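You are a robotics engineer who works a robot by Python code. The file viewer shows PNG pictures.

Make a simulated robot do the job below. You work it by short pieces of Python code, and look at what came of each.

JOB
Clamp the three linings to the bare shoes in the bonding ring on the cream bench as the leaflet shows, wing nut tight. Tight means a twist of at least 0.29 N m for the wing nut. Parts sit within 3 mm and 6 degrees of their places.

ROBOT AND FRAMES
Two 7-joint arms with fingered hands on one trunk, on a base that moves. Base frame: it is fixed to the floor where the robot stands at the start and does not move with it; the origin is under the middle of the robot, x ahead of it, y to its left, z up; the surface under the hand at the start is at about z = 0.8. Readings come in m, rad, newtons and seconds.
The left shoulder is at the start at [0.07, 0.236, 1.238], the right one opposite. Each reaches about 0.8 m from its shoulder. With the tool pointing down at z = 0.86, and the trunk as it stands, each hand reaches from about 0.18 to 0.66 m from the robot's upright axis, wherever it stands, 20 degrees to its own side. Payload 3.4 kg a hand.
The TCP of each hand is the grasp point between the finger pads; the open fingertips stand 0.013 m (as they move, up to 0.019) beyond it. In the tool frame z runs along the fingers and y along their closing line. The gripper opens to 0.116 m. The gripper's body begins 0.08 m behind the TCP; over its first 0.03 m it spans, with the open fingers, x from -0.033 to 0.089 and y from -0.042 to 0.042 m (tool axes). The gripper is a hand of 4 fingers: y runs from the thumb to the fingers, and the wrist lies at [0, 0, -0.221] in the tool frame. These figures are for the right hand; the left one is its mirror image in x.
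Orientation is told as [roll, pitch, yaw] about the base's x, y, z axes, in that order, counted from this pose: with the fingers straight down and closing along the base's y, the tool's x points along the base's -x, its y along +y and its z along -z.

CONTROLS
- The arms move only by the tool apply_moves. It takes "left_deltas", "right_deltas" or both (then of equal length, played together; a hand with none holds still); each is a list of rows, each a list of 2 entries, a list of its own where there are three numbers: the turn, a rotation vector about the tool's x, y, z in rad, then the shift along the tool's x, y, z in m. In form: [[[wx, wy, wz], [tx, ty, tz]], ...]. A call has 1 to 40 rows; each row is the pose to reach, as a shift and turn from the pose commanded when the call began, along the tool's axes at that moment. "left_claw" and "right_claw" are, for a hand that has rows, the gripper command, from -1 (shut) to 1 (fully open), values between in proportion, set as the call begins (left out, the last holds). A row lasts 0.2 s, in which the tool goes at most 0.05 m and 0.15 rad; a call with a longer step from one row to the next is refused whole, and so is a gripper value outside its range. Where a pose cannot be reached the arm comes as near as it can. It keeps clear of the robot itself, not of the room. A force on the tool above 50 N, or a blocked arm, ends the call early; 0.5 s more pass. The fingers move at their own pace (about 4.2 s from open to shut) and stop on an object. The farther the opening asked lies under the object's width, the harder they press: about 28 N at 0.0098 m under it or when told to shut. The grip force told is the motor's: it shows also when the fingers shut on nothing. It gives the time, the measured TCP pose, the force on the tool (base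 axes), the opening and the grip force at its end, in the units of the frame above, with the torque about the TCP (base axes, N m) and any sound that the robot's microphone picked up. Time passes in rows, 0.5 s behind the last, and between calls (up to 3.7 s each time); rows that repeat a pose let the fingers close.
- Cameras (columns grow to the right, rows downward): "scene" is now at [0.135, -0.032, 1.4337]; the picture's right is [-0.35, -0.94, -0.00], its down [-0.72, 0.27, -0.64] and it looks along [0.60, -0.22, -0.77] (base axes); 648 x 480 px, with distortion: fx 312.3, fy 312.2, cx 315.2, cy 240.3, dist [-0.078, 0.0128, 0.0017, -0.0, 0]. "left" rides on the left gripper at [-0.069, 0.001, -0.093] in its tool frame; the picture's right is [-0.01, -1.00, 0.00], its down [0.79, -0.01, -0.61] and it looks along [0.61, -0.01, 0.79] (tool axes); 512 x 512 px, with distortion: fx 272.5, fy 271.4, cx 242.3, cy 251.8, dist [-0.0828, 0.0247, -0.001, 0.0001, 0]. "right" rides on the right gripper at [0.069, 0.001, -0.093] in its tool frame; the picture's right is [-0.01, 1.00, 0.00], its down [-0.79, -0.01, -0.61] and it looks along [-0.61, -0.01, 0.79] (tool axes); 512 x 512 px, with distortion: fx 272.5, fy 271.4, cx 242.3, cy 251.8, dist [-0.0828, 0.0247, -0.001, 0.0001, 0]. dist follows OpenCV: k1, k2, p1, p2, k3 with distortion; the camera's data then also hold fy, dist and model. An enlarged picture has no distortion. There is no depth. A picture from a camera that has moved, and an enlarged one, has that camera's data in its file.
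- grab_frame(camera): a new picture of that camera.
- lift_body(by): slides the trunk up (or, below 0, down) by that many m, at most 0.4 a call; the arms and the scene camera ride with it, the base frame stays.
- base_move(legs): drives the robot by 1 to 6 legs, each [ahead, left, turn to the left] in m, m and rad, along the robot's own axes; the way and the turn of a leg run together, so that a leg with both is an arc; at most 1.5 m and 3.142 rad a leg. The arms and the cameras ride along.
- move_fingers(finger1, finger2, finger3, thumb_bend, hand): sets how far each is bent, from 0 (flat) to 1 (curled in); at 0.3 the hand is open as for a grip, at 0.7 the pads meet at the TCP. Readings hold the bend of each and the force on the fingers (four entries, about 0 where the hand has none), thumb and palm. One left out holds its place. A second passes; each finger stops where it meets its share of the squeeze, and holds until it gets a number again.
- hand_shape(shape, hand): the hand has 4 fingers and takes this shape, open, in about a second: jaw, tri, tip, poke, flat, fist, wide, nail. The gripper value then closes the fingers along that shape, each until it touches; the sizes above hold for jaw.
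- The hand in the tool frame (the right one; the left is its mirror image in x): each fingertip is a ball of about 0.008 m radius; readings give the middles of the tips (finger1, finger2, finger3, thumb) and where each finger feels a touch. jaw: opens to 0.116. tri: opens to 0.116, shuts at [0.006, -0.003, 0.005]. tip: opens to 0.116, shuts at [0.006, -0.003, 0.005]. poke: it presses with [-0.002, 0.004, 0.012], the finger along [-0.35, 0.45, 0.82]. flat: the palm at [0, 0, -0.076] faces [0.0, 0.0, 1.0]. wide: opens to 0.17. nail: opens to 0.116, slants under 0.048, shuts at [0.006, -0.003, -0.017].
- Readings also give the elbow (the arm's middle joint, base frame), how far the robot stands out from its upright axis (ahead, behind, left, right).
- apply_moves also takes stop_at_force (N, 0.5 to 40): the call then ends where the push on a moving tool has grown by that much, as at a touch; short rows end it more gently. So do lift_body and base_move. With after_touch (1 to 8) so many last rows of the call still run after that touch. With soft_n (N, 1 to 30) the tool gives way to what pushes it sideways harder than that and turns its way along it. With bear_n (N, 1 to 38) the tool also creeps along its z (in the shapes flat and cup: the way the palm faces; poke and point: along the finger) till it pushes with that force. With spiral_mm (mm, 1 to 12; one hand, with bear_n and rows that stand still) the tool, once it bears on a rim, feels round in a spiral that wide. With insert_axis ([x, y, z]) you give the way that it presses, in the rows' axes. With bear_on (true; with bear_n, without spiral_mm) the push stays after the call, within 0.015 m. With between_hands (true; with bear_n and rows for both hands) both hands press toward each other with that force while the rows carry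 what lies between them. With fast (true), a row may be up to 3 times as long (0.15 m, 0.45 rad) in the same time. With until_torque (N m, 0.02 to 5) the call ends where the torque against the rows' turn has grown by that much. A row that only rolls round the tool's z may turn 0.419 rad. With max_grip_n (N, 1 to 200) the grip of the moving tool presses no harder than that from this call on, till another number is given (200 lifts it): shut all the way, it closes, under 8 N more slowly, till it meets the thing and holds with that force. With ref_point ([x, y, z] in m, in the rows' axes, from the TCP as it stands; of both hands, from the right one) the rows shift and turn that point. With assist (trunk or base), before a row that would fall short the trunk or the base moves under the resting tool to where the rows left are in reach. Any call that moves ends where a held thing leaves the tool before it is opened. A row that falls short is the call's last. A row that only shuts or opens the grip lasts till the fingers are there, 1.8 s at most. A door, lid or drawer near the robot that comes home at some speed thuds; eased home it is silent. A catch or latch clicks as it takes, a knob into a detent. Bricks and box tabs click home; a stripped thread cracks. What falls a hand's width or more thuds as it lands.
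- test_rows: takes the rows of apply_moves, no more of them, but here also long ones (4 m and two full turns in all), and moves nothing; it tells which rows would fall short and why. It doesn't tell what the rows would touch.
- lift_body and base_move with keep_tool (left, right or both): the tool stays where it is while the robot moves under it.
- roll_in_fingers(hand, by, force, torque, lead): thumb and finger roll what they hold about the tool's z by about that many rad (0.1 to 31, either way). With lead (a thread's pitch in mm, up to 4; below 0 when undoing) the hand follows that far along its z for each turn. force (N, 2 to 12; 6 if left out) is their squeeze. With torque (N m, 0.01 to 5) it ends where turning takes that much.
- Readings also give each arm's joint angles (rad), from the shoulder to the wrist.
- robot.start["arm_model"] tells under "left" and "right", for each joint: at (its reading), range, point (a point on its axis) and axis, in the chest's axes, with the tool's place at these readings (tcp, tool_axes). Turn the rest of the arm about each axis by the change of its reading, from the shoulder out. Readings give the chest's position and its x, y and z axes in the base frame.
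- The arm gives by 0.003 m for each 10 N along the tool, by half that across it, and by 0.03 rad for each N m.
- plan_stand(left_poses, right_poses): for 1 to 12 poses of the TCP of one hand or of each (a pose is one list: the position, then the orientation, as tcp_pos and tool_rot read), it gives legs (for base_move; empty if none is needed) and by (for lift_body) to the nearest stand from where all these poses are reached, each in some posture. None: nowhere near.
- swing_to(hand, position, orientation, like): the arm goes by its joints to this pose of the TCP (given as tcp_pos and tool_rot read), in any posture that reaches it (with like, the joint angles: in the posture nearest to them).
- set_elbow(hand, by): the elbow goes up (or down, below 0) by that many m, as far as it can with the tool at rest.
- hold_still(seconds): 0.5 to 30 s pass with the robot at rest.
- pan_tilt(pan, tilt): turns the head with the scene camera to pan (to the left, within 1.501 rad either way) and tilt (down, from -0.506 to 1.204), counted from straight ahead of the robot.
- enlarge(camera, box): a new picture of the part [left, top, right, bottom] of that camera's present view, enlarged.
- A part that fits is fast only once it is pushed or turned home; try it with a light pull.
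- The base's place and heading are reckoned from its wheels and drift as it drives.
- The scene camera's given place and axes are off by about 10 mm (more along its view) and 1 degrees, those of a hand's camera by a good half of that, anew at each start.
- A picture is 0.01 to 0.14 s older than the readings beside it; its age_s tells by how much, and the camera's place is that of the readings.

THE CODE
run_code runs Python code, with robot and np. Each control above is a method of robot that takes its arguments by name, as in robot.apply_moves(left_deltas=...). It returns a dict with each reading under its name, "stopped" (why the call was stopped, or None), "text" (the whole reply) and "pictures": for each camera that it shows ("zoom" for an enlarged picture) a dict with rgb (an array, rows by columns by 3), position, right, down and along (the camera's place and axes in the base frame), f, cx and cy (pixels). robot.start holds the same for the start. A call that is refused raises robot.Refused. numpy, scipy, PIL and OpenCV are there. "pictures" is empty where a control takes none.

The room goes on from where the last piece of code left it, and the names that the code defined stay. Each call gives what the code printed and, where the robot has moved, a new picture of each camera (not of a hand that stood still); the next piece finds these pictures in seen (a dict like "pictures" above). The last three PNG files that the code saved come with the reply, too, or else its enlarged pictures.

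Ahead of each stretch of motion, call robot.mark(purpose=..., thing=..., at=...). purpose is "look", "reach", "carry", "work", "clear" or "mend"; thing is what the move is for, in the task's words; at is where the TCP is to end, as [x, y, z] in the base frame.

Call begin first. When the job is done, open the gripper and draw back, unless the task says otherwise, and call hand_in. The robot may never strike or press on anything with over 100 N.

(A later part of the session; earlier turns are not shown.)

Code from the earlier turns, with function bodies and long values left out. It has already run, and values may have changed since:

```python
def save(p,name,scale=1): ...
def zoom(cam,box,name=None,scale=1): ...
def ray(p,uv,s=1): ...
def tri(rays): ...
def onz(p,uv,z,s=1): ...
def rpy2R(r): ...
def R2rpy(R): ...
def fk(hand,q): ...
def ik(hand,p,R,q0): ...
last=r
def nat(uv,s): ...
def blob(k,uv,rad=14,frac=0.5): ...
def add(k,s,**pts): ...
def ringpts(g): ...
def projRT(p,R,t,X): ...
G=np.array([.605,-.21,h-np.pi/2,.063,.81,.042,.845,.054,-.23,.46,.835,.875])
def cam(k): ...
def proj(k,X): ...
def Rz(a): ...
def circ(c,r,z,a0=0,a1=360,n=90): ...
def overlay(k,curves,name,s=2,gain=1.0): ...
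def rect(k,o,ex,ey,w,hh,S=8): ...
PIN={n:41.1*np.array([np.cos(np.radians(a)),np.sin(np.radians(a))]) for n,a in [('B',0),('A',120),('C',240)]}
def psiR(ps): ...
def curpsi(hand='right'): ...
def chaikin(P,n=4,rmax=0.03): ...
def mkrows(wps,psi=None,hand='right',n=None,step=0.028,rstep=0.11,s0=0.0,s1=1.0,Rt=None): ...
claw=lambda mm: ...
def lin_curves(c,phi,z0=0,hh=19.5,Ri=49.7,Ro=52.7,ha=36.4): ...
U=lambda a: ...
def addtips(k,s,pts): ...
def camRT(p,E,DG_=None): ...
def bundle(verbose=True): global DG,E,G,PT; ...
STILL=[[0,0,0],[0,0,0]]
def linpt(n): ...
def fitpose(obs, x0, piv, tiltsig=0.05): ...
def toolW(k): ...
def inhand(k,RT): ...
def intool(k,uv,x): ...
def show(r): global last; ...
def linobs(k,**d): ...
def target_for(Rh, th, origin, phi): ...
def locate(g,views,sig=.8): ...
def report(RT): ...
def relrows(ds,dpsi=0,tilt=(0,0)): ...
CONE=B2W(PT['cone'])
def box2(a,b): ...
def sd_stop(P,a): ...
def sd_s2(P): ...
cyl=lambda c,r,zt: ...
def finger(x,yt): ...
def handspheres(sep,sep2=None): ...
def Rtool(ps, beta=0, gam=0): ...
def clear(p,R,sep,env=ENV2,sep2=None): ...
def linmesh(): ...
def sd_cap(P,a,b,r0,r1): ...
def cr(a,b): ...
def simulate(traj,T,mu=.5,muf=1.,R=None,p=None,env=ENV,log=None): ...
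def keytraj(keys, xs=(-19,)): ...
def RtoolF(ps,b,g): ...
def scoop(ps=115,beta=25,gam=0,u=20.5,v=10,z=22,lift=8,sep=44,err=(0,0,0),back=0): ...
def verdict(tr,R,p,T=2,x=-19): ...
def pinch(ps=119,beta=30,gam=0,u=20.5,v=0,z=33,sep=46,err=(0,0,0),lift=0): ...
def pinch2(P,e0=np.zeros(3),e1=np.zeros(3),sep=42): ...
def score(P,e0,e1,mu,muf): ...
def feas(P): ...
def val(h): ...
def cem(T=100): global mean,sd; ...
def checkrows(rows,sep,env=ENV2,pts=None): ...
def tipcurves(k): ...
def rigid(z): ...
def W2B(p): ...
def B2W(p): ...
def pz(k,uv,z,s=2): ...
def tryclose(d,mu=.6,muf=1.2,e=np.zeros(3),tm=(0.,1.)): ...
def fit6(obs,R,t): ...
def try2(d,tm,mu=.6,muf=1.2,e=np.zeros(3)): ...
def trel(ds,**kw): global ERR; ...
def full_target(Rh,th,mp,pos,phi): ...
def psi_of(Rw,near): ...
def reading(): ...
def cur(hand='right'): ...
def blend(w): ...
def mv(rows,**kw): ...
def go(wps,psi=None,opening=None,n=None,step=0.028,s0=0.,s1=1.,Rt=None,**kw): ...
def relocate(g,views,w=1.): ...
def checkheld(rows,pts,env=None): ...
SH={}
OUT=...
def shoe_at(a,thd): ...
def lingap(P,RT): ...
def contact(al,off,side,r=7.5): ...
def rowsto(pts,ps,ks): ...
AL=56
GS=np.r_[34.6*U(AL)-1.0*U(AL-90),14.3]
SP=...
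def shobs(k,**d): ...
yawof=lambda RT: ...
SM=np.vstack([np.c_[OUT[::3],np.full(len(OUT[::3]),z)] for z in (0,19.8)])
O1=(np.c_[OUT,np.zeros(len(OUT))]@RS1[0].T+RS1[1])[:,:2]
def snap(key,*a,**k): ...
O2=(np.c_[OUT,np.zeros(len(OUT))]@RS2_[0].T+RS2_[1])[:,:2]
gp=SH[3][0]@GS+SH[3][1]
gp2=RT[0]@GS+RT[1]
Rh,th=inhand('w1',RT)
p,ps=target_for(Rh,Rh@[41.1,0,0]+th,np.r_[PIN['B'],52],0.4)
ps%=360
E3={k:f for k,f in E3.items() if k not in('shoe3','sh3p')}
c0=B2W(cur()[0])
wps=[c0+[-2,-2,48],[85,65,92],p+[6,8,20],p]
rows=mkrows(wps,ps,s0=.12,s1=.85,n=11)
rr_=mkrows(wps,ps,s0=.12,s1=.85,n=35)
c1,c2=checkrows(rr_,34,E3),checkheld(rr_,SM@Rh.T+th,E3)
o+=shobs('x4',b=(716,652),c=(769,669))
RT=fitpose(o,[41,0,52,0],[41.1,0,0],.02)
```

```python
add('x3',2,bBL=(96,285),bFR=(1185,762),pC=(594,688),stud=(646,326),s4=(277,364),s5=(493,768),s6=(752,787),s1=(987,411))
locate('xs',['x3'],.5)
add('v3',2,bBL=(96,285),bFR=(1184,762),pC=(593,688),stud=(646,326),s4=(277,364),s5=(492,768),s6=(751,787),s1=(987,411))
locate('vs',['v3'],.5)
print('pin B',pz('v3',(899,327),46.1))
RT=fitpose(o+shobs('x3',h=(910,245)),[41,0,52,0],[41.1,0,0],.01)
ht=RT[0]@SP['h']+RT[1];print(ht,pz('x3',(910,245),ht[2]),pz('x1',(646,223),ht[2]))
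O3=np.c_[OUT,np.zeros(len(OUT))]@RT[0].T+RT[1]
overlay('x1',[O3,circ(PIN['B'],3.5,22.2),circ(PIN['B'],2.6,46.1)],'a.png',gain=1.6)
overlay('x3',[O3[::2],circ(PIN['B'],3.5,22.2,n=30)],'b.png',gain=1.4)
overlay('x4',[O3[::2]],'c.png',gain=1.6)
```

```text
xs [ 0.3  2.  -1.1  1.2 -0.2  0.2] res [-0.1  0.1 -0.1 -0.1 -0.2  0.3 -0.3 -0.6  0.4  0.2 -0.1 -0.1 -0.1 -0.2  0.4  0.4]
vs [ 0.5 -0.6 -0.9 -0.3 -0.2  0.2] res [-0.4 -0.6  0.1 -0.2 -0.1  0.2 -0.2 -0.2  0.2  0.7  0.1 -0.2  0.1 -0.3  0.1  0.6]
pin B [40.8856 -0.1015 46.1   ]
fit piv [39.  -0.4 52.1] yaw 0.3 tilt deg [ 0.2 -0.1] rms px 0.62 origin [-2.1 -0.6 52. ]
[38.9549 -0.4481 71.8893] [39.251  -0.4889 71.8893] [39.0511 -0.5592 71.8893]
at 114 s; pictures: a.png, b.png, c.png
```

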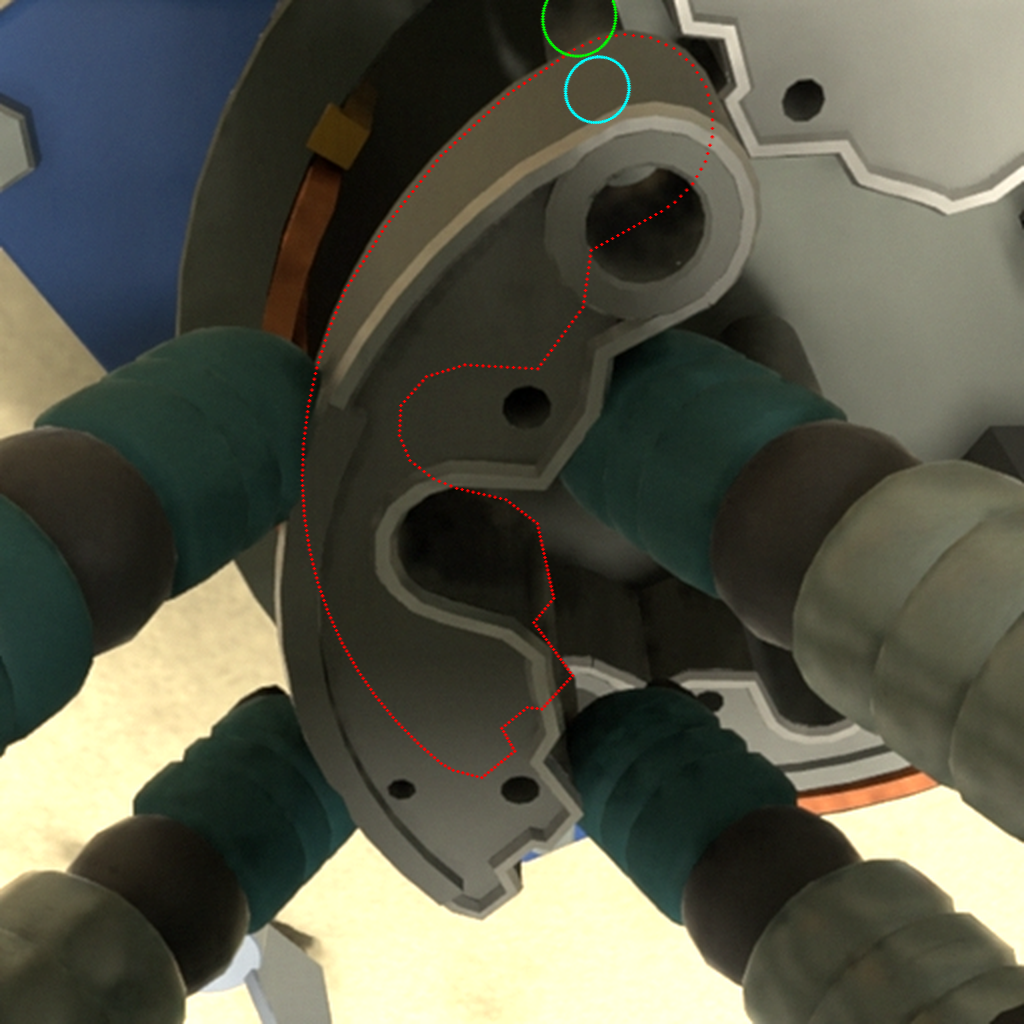

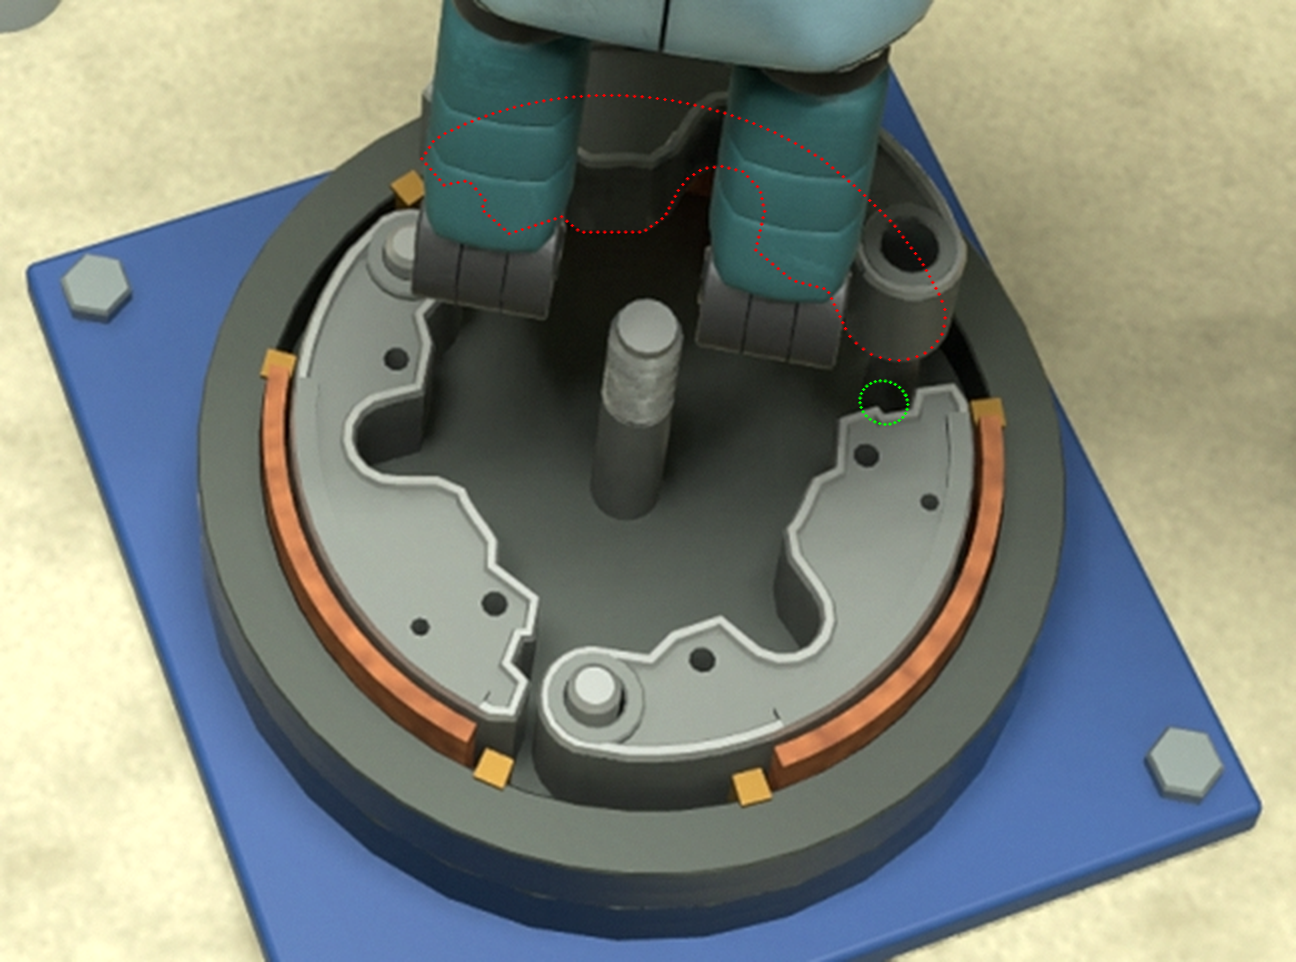

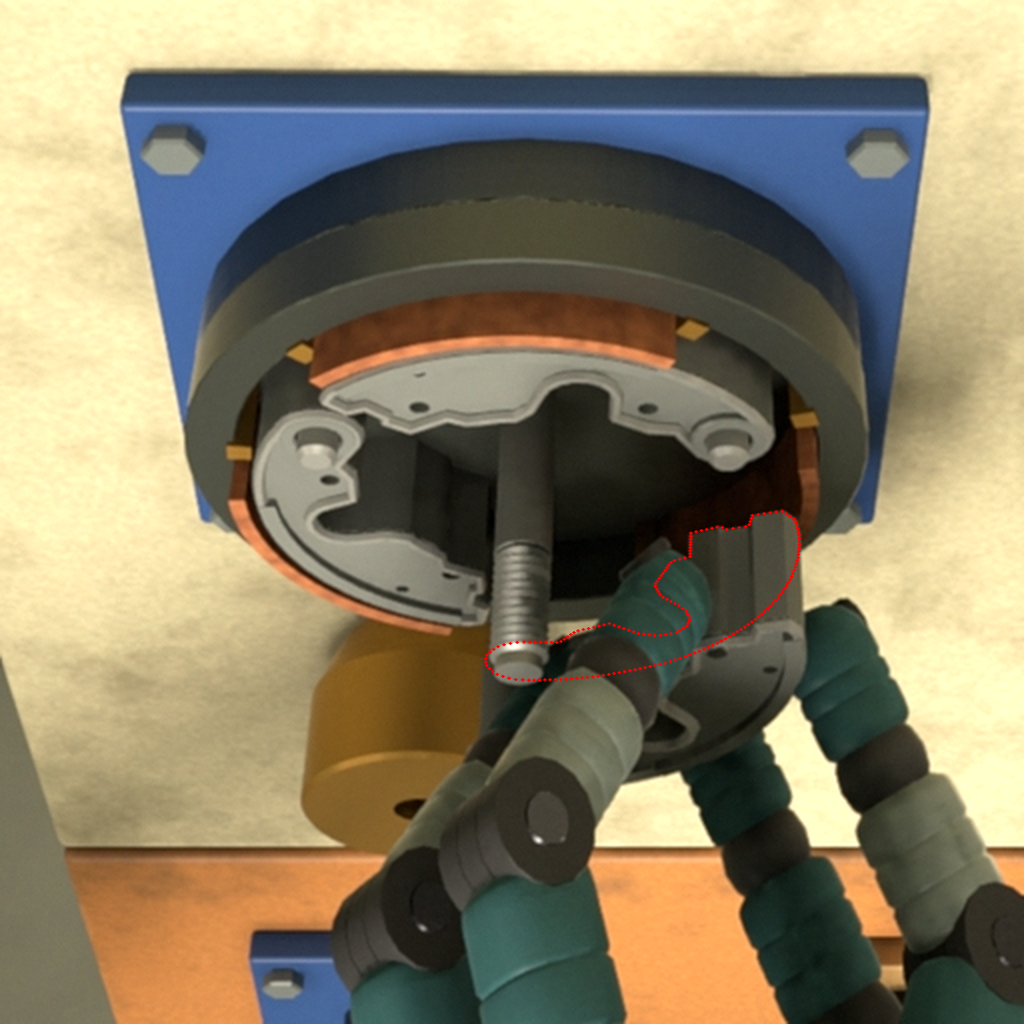

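```python
d=np.array([1.9,.55])
mv(relrows([np.r_[d*.85,-1.2],np.r_[d,-3.5],np.r_[d,-6],np.r_[d,-8.5],np.r_[d,-11.2],np.r_[d,-14]]),stop_at_force=5)
print('F in W',(Rz(-G[2])@np.array(last['right_contact_force'])).round(1))
snap('x1','right',[150,100,380,330],'a.png',gain=1.5)
snap('x4','left',[170,318,280,428],'b.png',gain=1.5)
snap('x3','scene',[308,282,378,346],'c.png',gain=1.3)
```

```text
stopped: None | t 115.8 | tcpW [16.9 30.5 56.8] rot [0.0, -0.004] psi 59.5
contact_force: [0.3, 0.2, -0.6] | wrist_torque: [0.01, -0.02, 0.04] | opening: 0.0202 | grasp_force: 10.4 | bend: [0.66, 0.65, 0.64, 0.62] | finger forces: [8.0, 10.5, 8.2, 0.1, 9.3, 0.0] | fingertips: [[0.019, 0.0135, 0.0035], [-0.0192, 0.0165, 0.0049], [-0.0193, -0.017, 0.0044], [0.019, -0.0179, 0.0041]] | touch: [[0.0223, 0.0101, 0.0042], [-0.0181, 0.0101, 0.0055], [-0.0168, -0.0118, 0.0037], [0.0171, -0.0137, 0.004]] | joint angles: [0.667, 0.85, -0.997, 1.874, -2.145, 1.569, 1.405]
EST [15.2 29.3 57.2] reading-cmd [ 1.7  1.3 -0.4]
F in W [-0.3  0.2 -0.6]
at 116 s; pictures: scene, right, a.png, b.png, c.png
```

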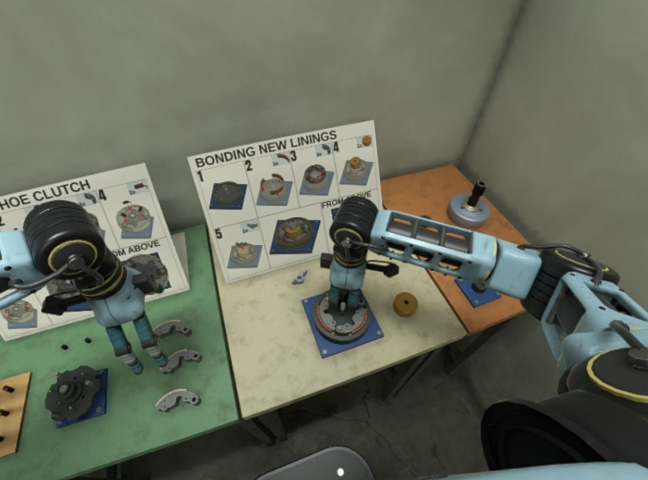

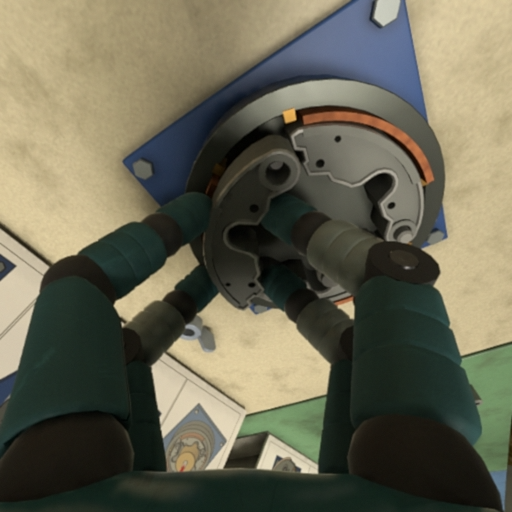

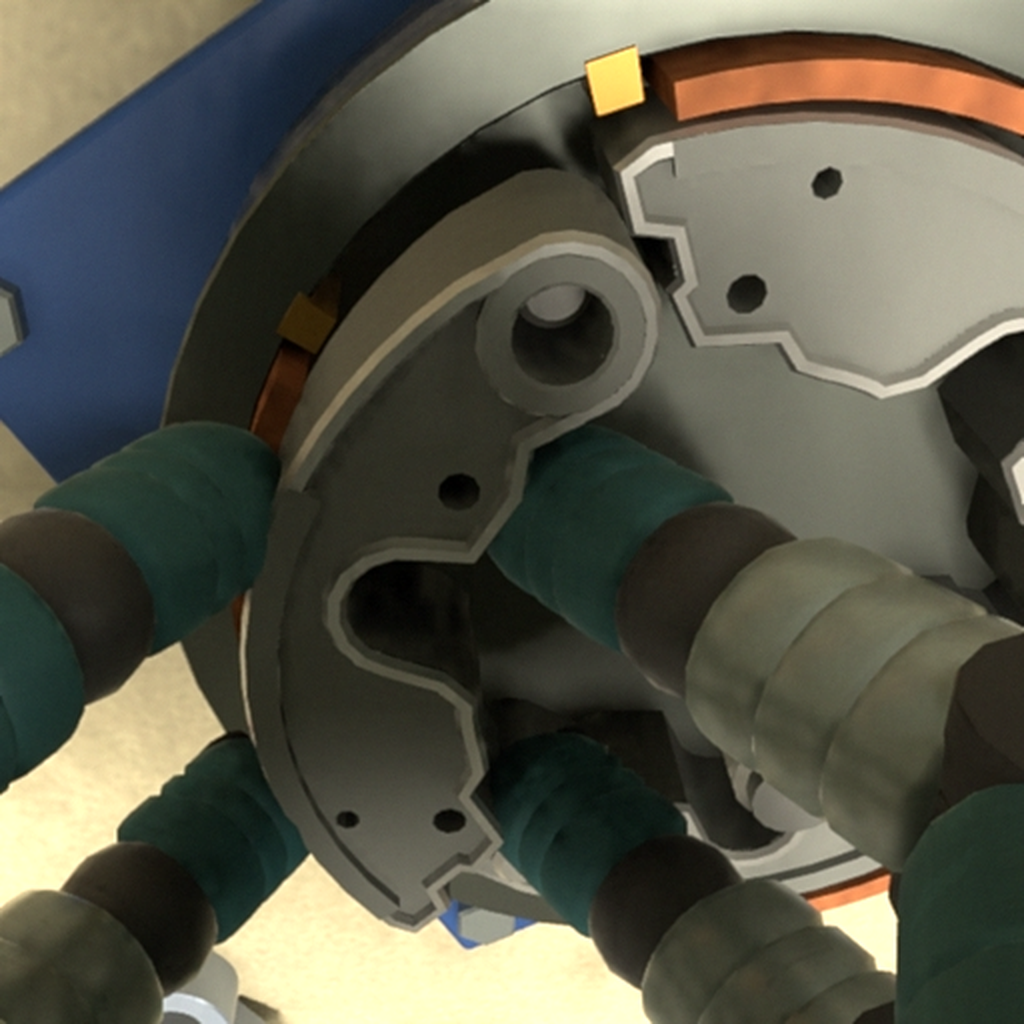

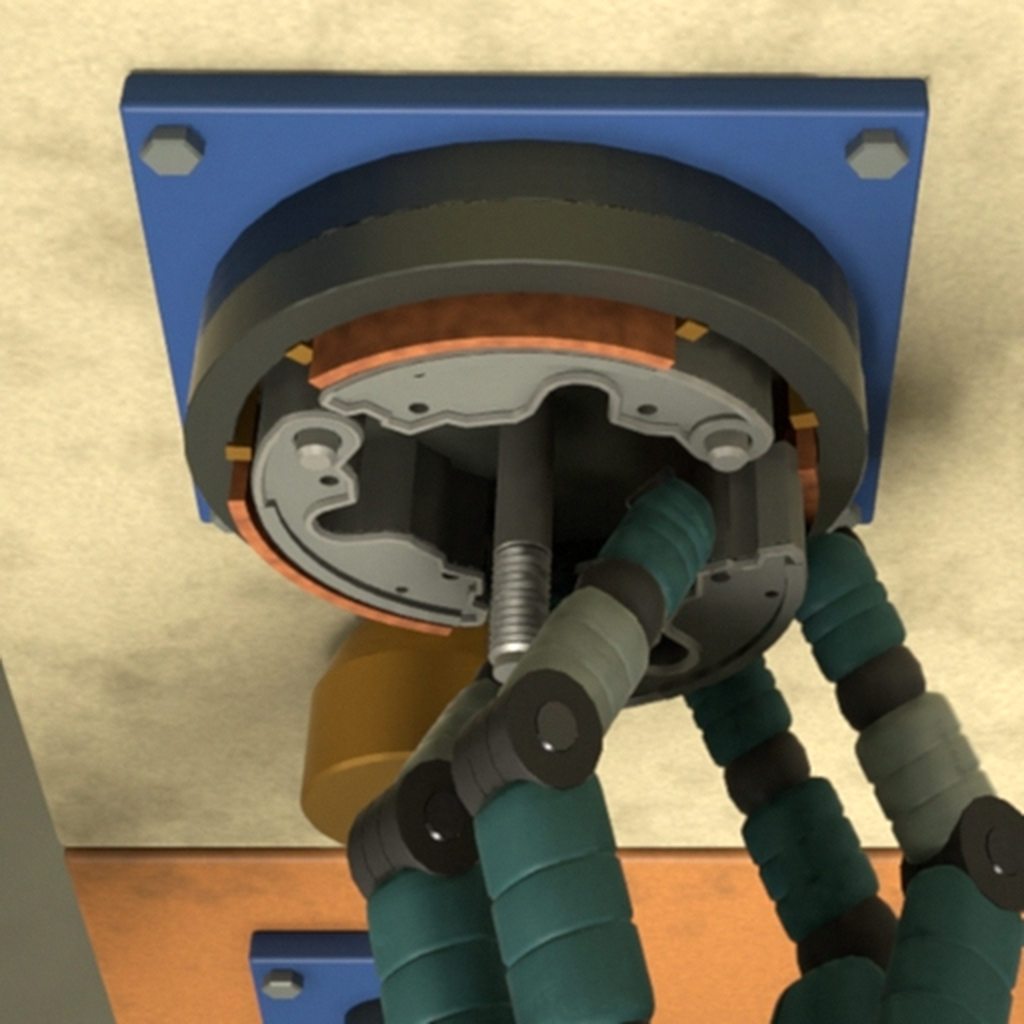

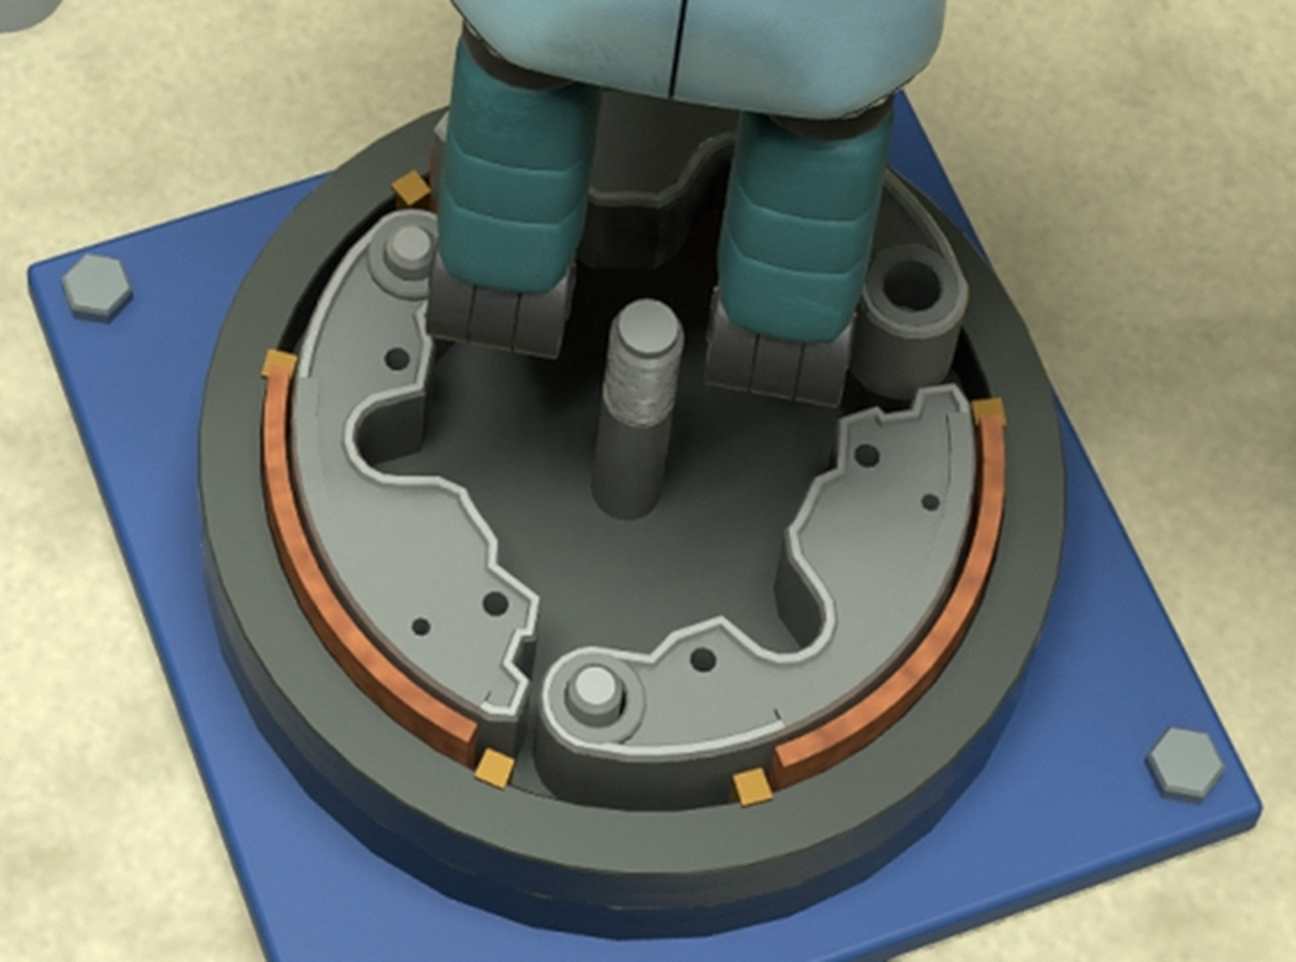

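```python
robot.mark(purpose='clear',thing='third shoe',at=cur()[0].tolist())
mv(relrows([[0,0,-.2],[0,0,-.2]]),right_claw=claw(28))
snap('y1','right',[130,60,450,380],'a.png',gain=1.5)
snap('y2','left',[170,318,280,428],'b.png',gain=1.5)
snap('y3','scene',[308,282,378,346],'c.png',gain=1.3)
```

```text
stopped: None | t 117.1 | tcpW [16.4 30.5 57.1] rot [-0.001, -0.004] psi 59.5
contact_force: [0.0, -0.3, -0.3] | wrist_torque: [0.01, -0.01, 0.0] | opening: 0.0277 | grasp_force: 0.0 | bend: [0.61, 0.61, 0.61, 0.6] | finger forces: [0.1, 0.0, 0.0, 0.0, 0.0, 0.1] | fingertips: [[0.0191, 0.022, 0.004], [-0.0189, 0.0226, 0.0057], [-0.0191, -0.0222, 0.0047], [0.0194, -0.0211, 0.0042]] | joint angles: [0.668, 0.848, -0.997, 1.871, -2.147, 1.567, 1.405]
EST [15.2 29.3 57. ] reading-cmd [1.2 1.2 0.1]
at 117 s; pictures: scene, right, a.png, b.png, c.png
```

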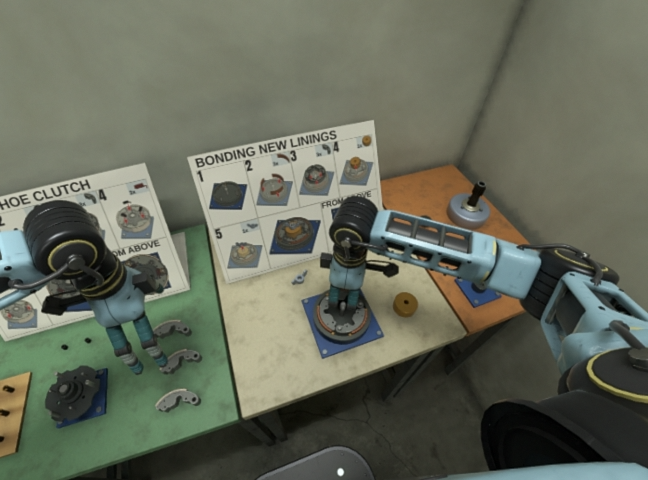

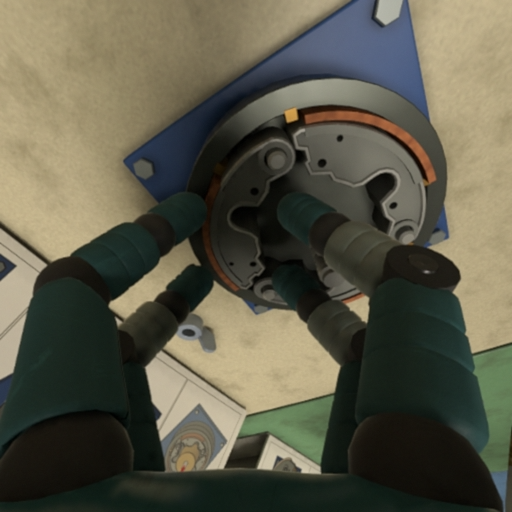

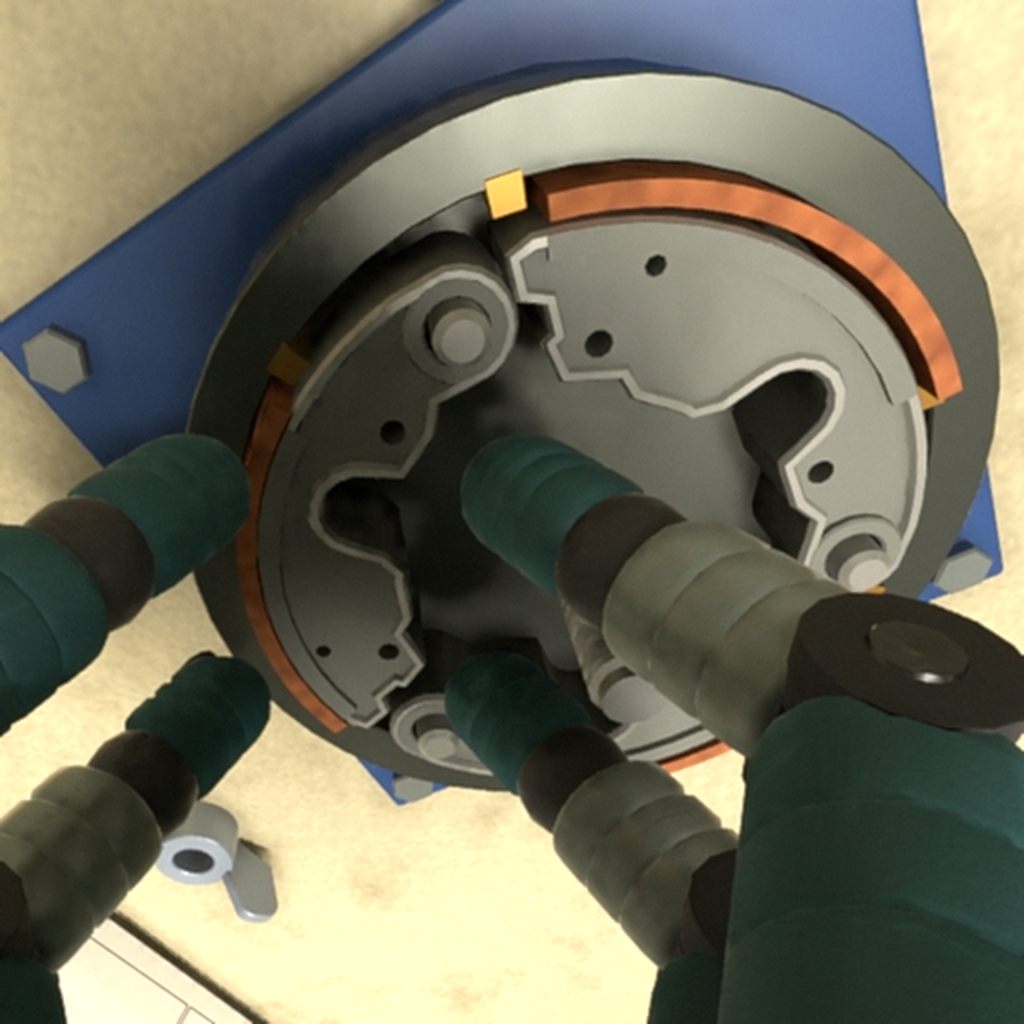

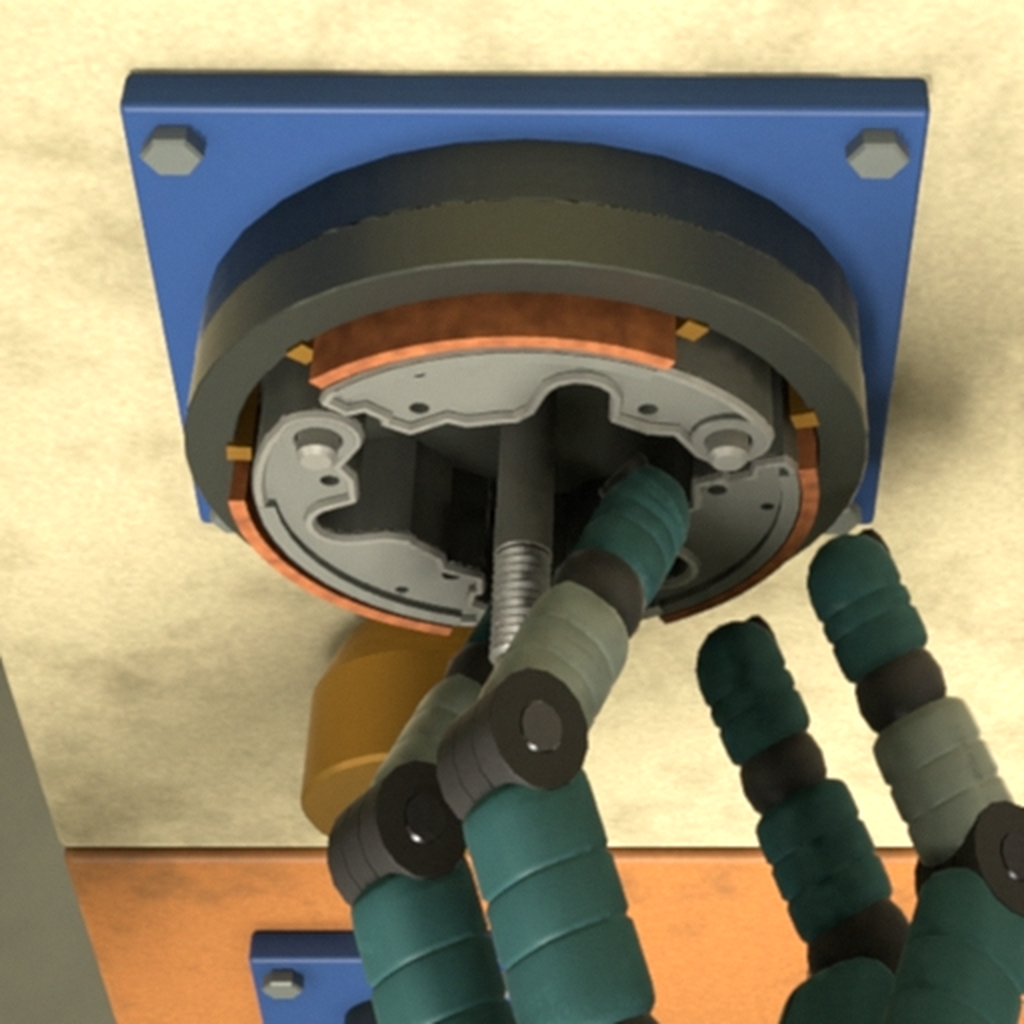

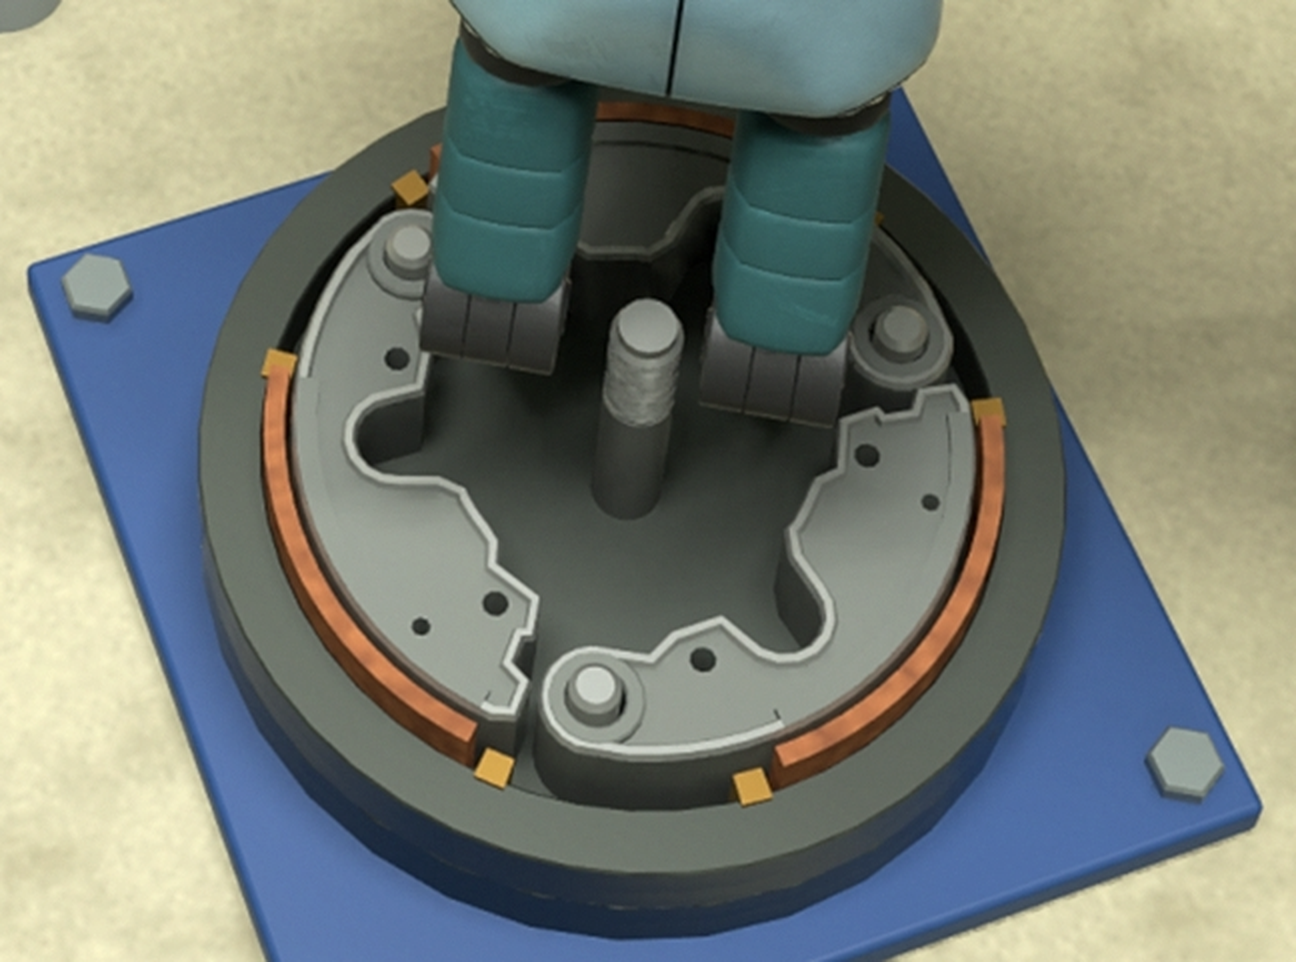

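```python
add('y1',2,pB=(460,340),s1=(505,194),s2=(288,365),bBR=(53,359),pC=(866,574),pA=(436,744))
relocate('y',['y1'])
RS3=fitpose(shobs('y1',a=(392,432),b=(388,651),c=(323,651)),[41,0,22,1],[41.1,0,0],.01)
O3=(np.c_[OUT,np.zeros(len(OUT))]@RS3[0].T+RS3[1])[:,:2]
print('inner radii',[np.hypot(*O.T).min().round(1) for O in (O1,O2,O3)],np.hypot(*shoe_at(0,-1.4).T).min(),CONE)
wps=[[18,34,92],[60,25,100],[135,-22,92],[140.6,-25.7,62]]
rr_=mkrows(wps,60,n=35);c=checkrows(rr_,70,E3);print(c,checkrows(rr_,44,E3))
if abs(RS3[1][2]-22.2)<1.2 and min(c.values())>1.2:
    robot.mark(purpose='reach',thing='brass cone',at=W2B([140.6,-25.7,33]).tolist())
    mv(mkrows(wps,60,n=9),right_claw=claw(58))
    snap('v1','right',[120,80,380,340],'a.png',gain=1.3)
    snap('v2','left',[170,318,280,428],'b.png',gain=1.3)
    snap('v3','scene',[308,282,378,346],'c.png',gain=1.2)
```

```text
y [-0.6 -3.4  1.5  0.7 -0.9 -1. ] res [ 0.7 -0.1 -0.3  0.  -0.8 -0.   0.4 -0.3 -0.6 -0.3  0.6  0.8]
EST [15.8 30.2 56. ]
fit piv [41.1  0.5 22.1] yaw 0.4 tilt deg [ 0. -0.] rms px 0.1 origin [-0.   0.2 22.1]
inner radii [np.float64(25.6), np.float64(25.5), np.float64(26.8)] 27.57975260951624 [140.5714 -25.7403  36.2875]
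{'stud': 4.2, 'ringtop': 2.8} {'stud': 4.0, 'pinA': 7.3, 'ringtop': 2.8}
stopped: None | t 119.2 | tcpW [140.8 -26.9  62. ] rot [0.004, 0.001] psi 60.0
contact_force: [0.0, 0.6, 0.0] | wrist_torque: [-0.01, 0.02, 0.0] | opening: 0.0566 | grasp_force: 0.1 | bend: [0.5, 0.5, 0.5, 0.5] | finger forces: [0.0, 0.0, 0.0, 0.0, 0.0, 0.0] | fingertips: [[0.0188, 0.0366, 0.0042], [-0.0192, 0.0368, 0.0047], [-0.0189, -0.0363, 0.0051], [0.0189, -0.0359, 0.0036]] | joint angles: [0.459, 1.344, -0.888, 2.058, -1.957, 1.311, 1.227]
EST [140.7 -26.1  62. ] reading-cmd [ 0.2 -1.2  0. ]
at 119 s; pictures: scene, right, a.png, b.png, c.png
```

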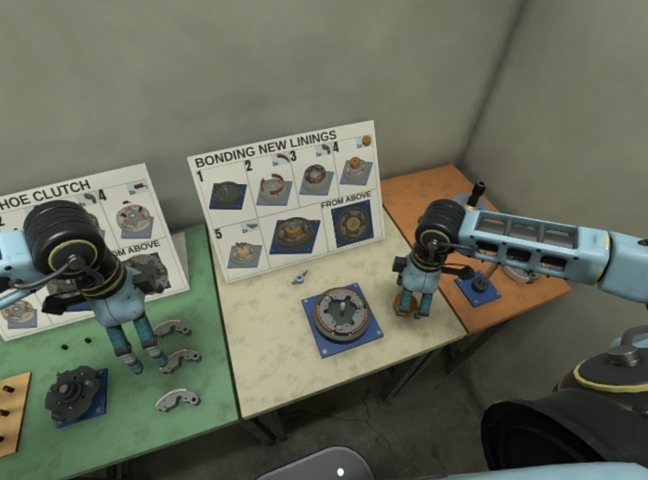

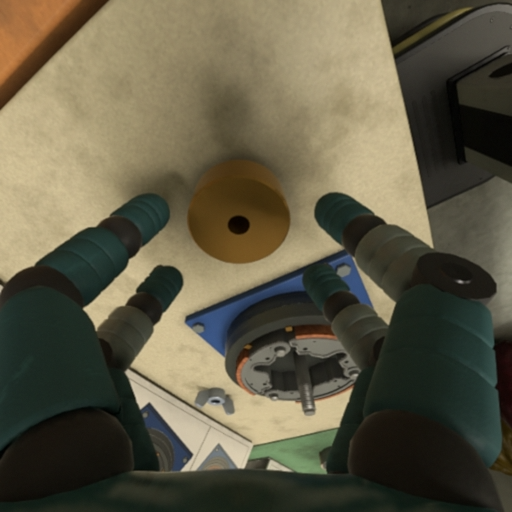

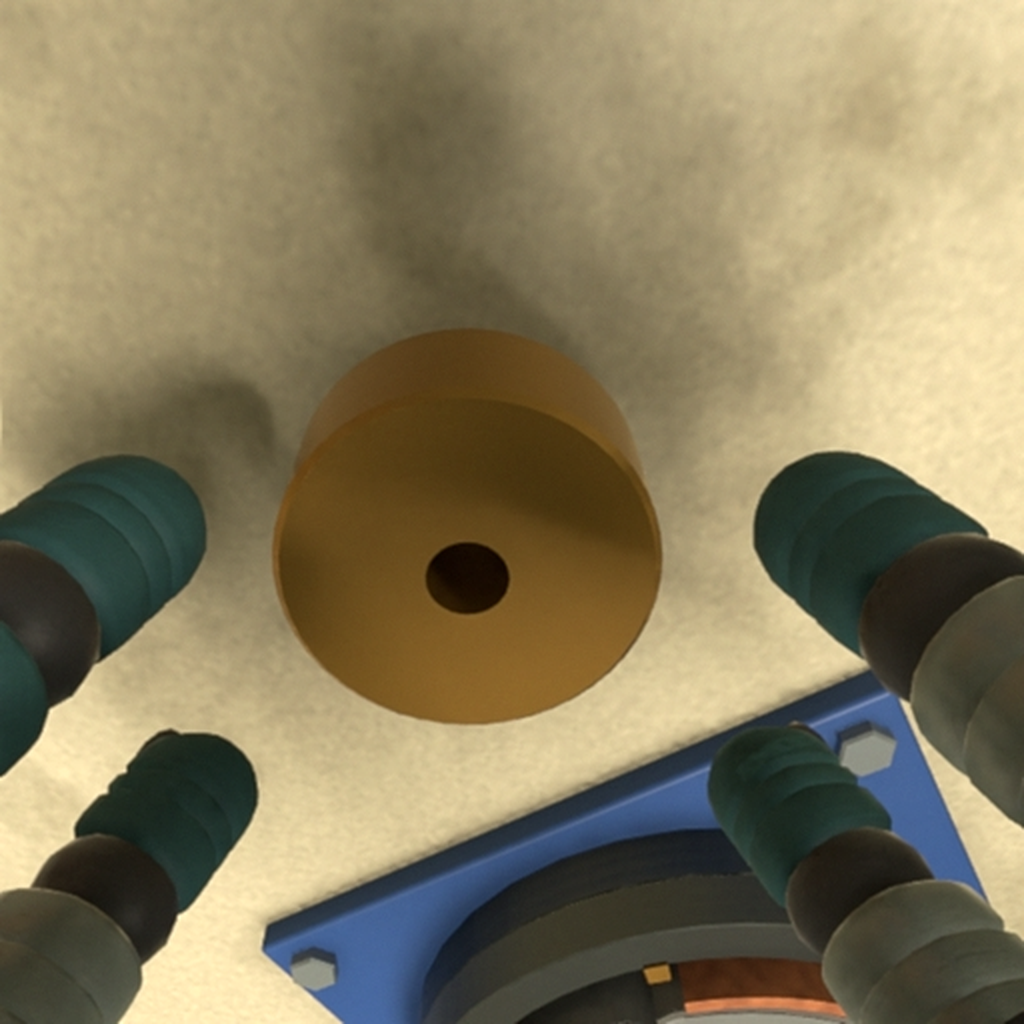

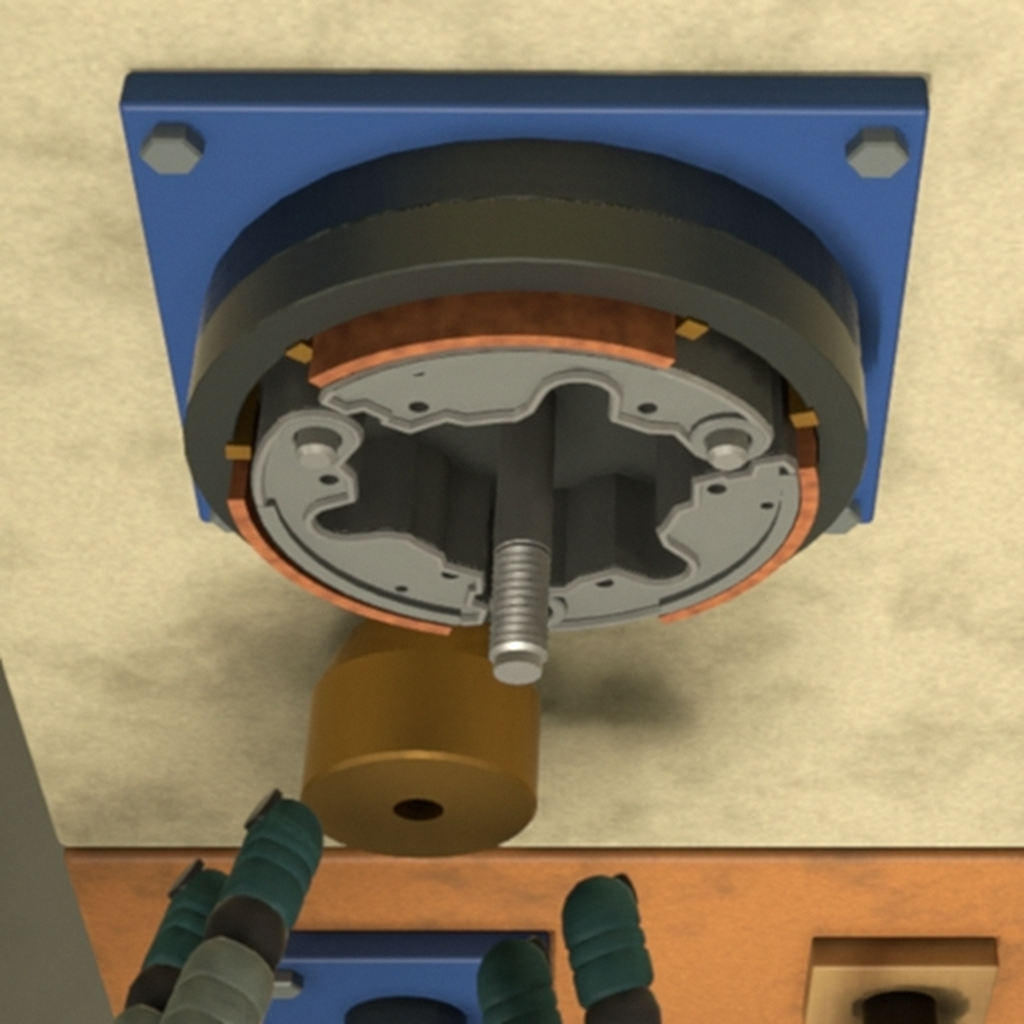

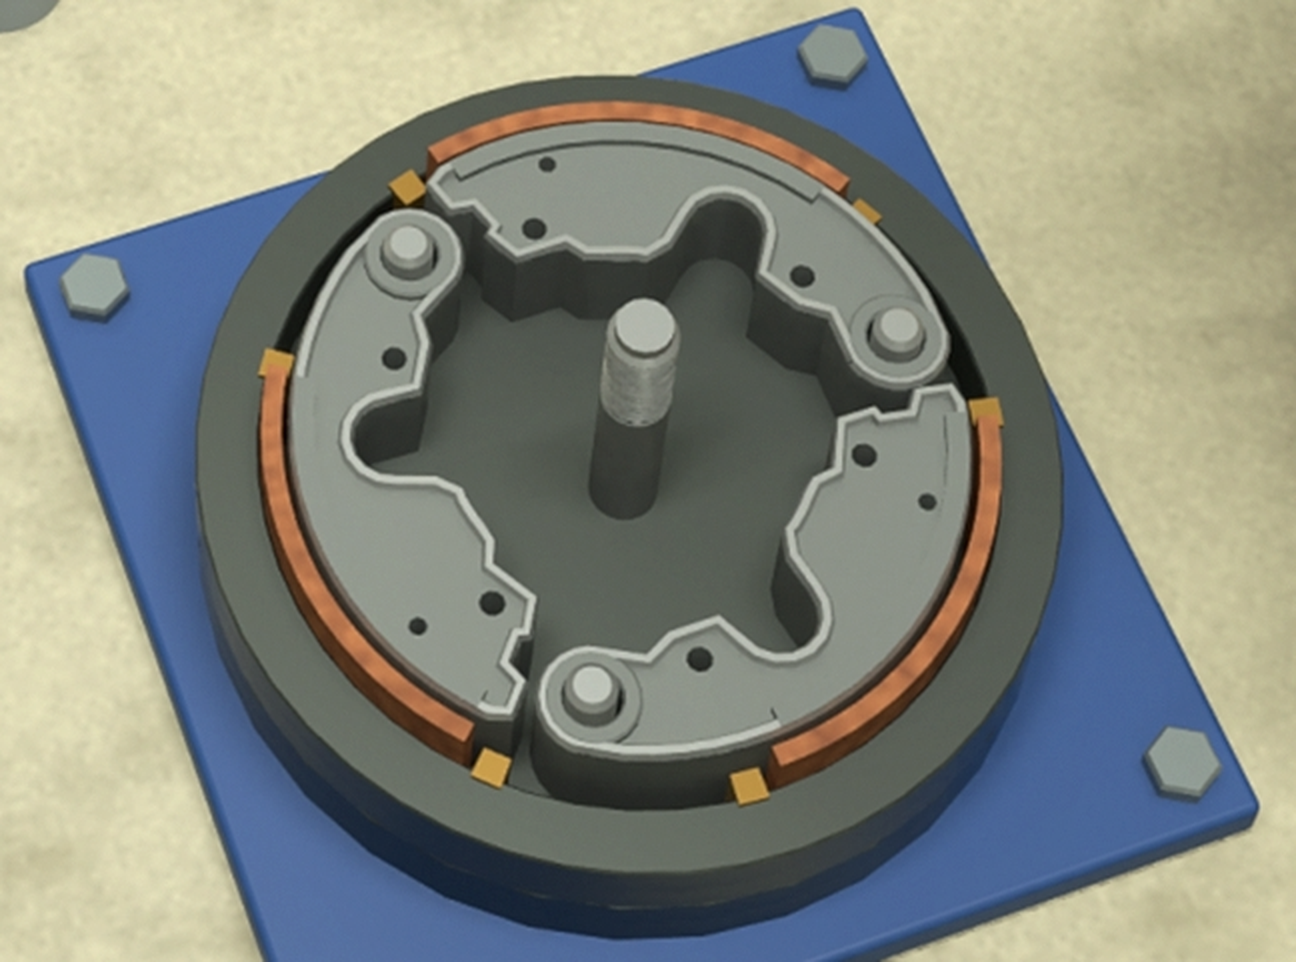

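```python
print(pz('v1',(468,578),36.3), np.linalg.norm(pz('v1',(273,555),35.5)-pz('v1',(662,555),35.5)), np.linalg.norm(pz('v1',(426,578),36.3)-pz('v1',(510,578),36.3)))
snap('lf1','scene',[262,190,382,265],'a.png',gain=1.2)
snap('lf2','scene',[330,130,382,192],'b.png',gain=1.2)
snap('lf3','scene',[208,215,272,278],'c.png',gain=1.2)
```

```text
[141.4772 -24.5251  36.3   ] 50.82351546250892 11.071417841291693
at 119 s; pictures: a.png, b.png, c.png
```

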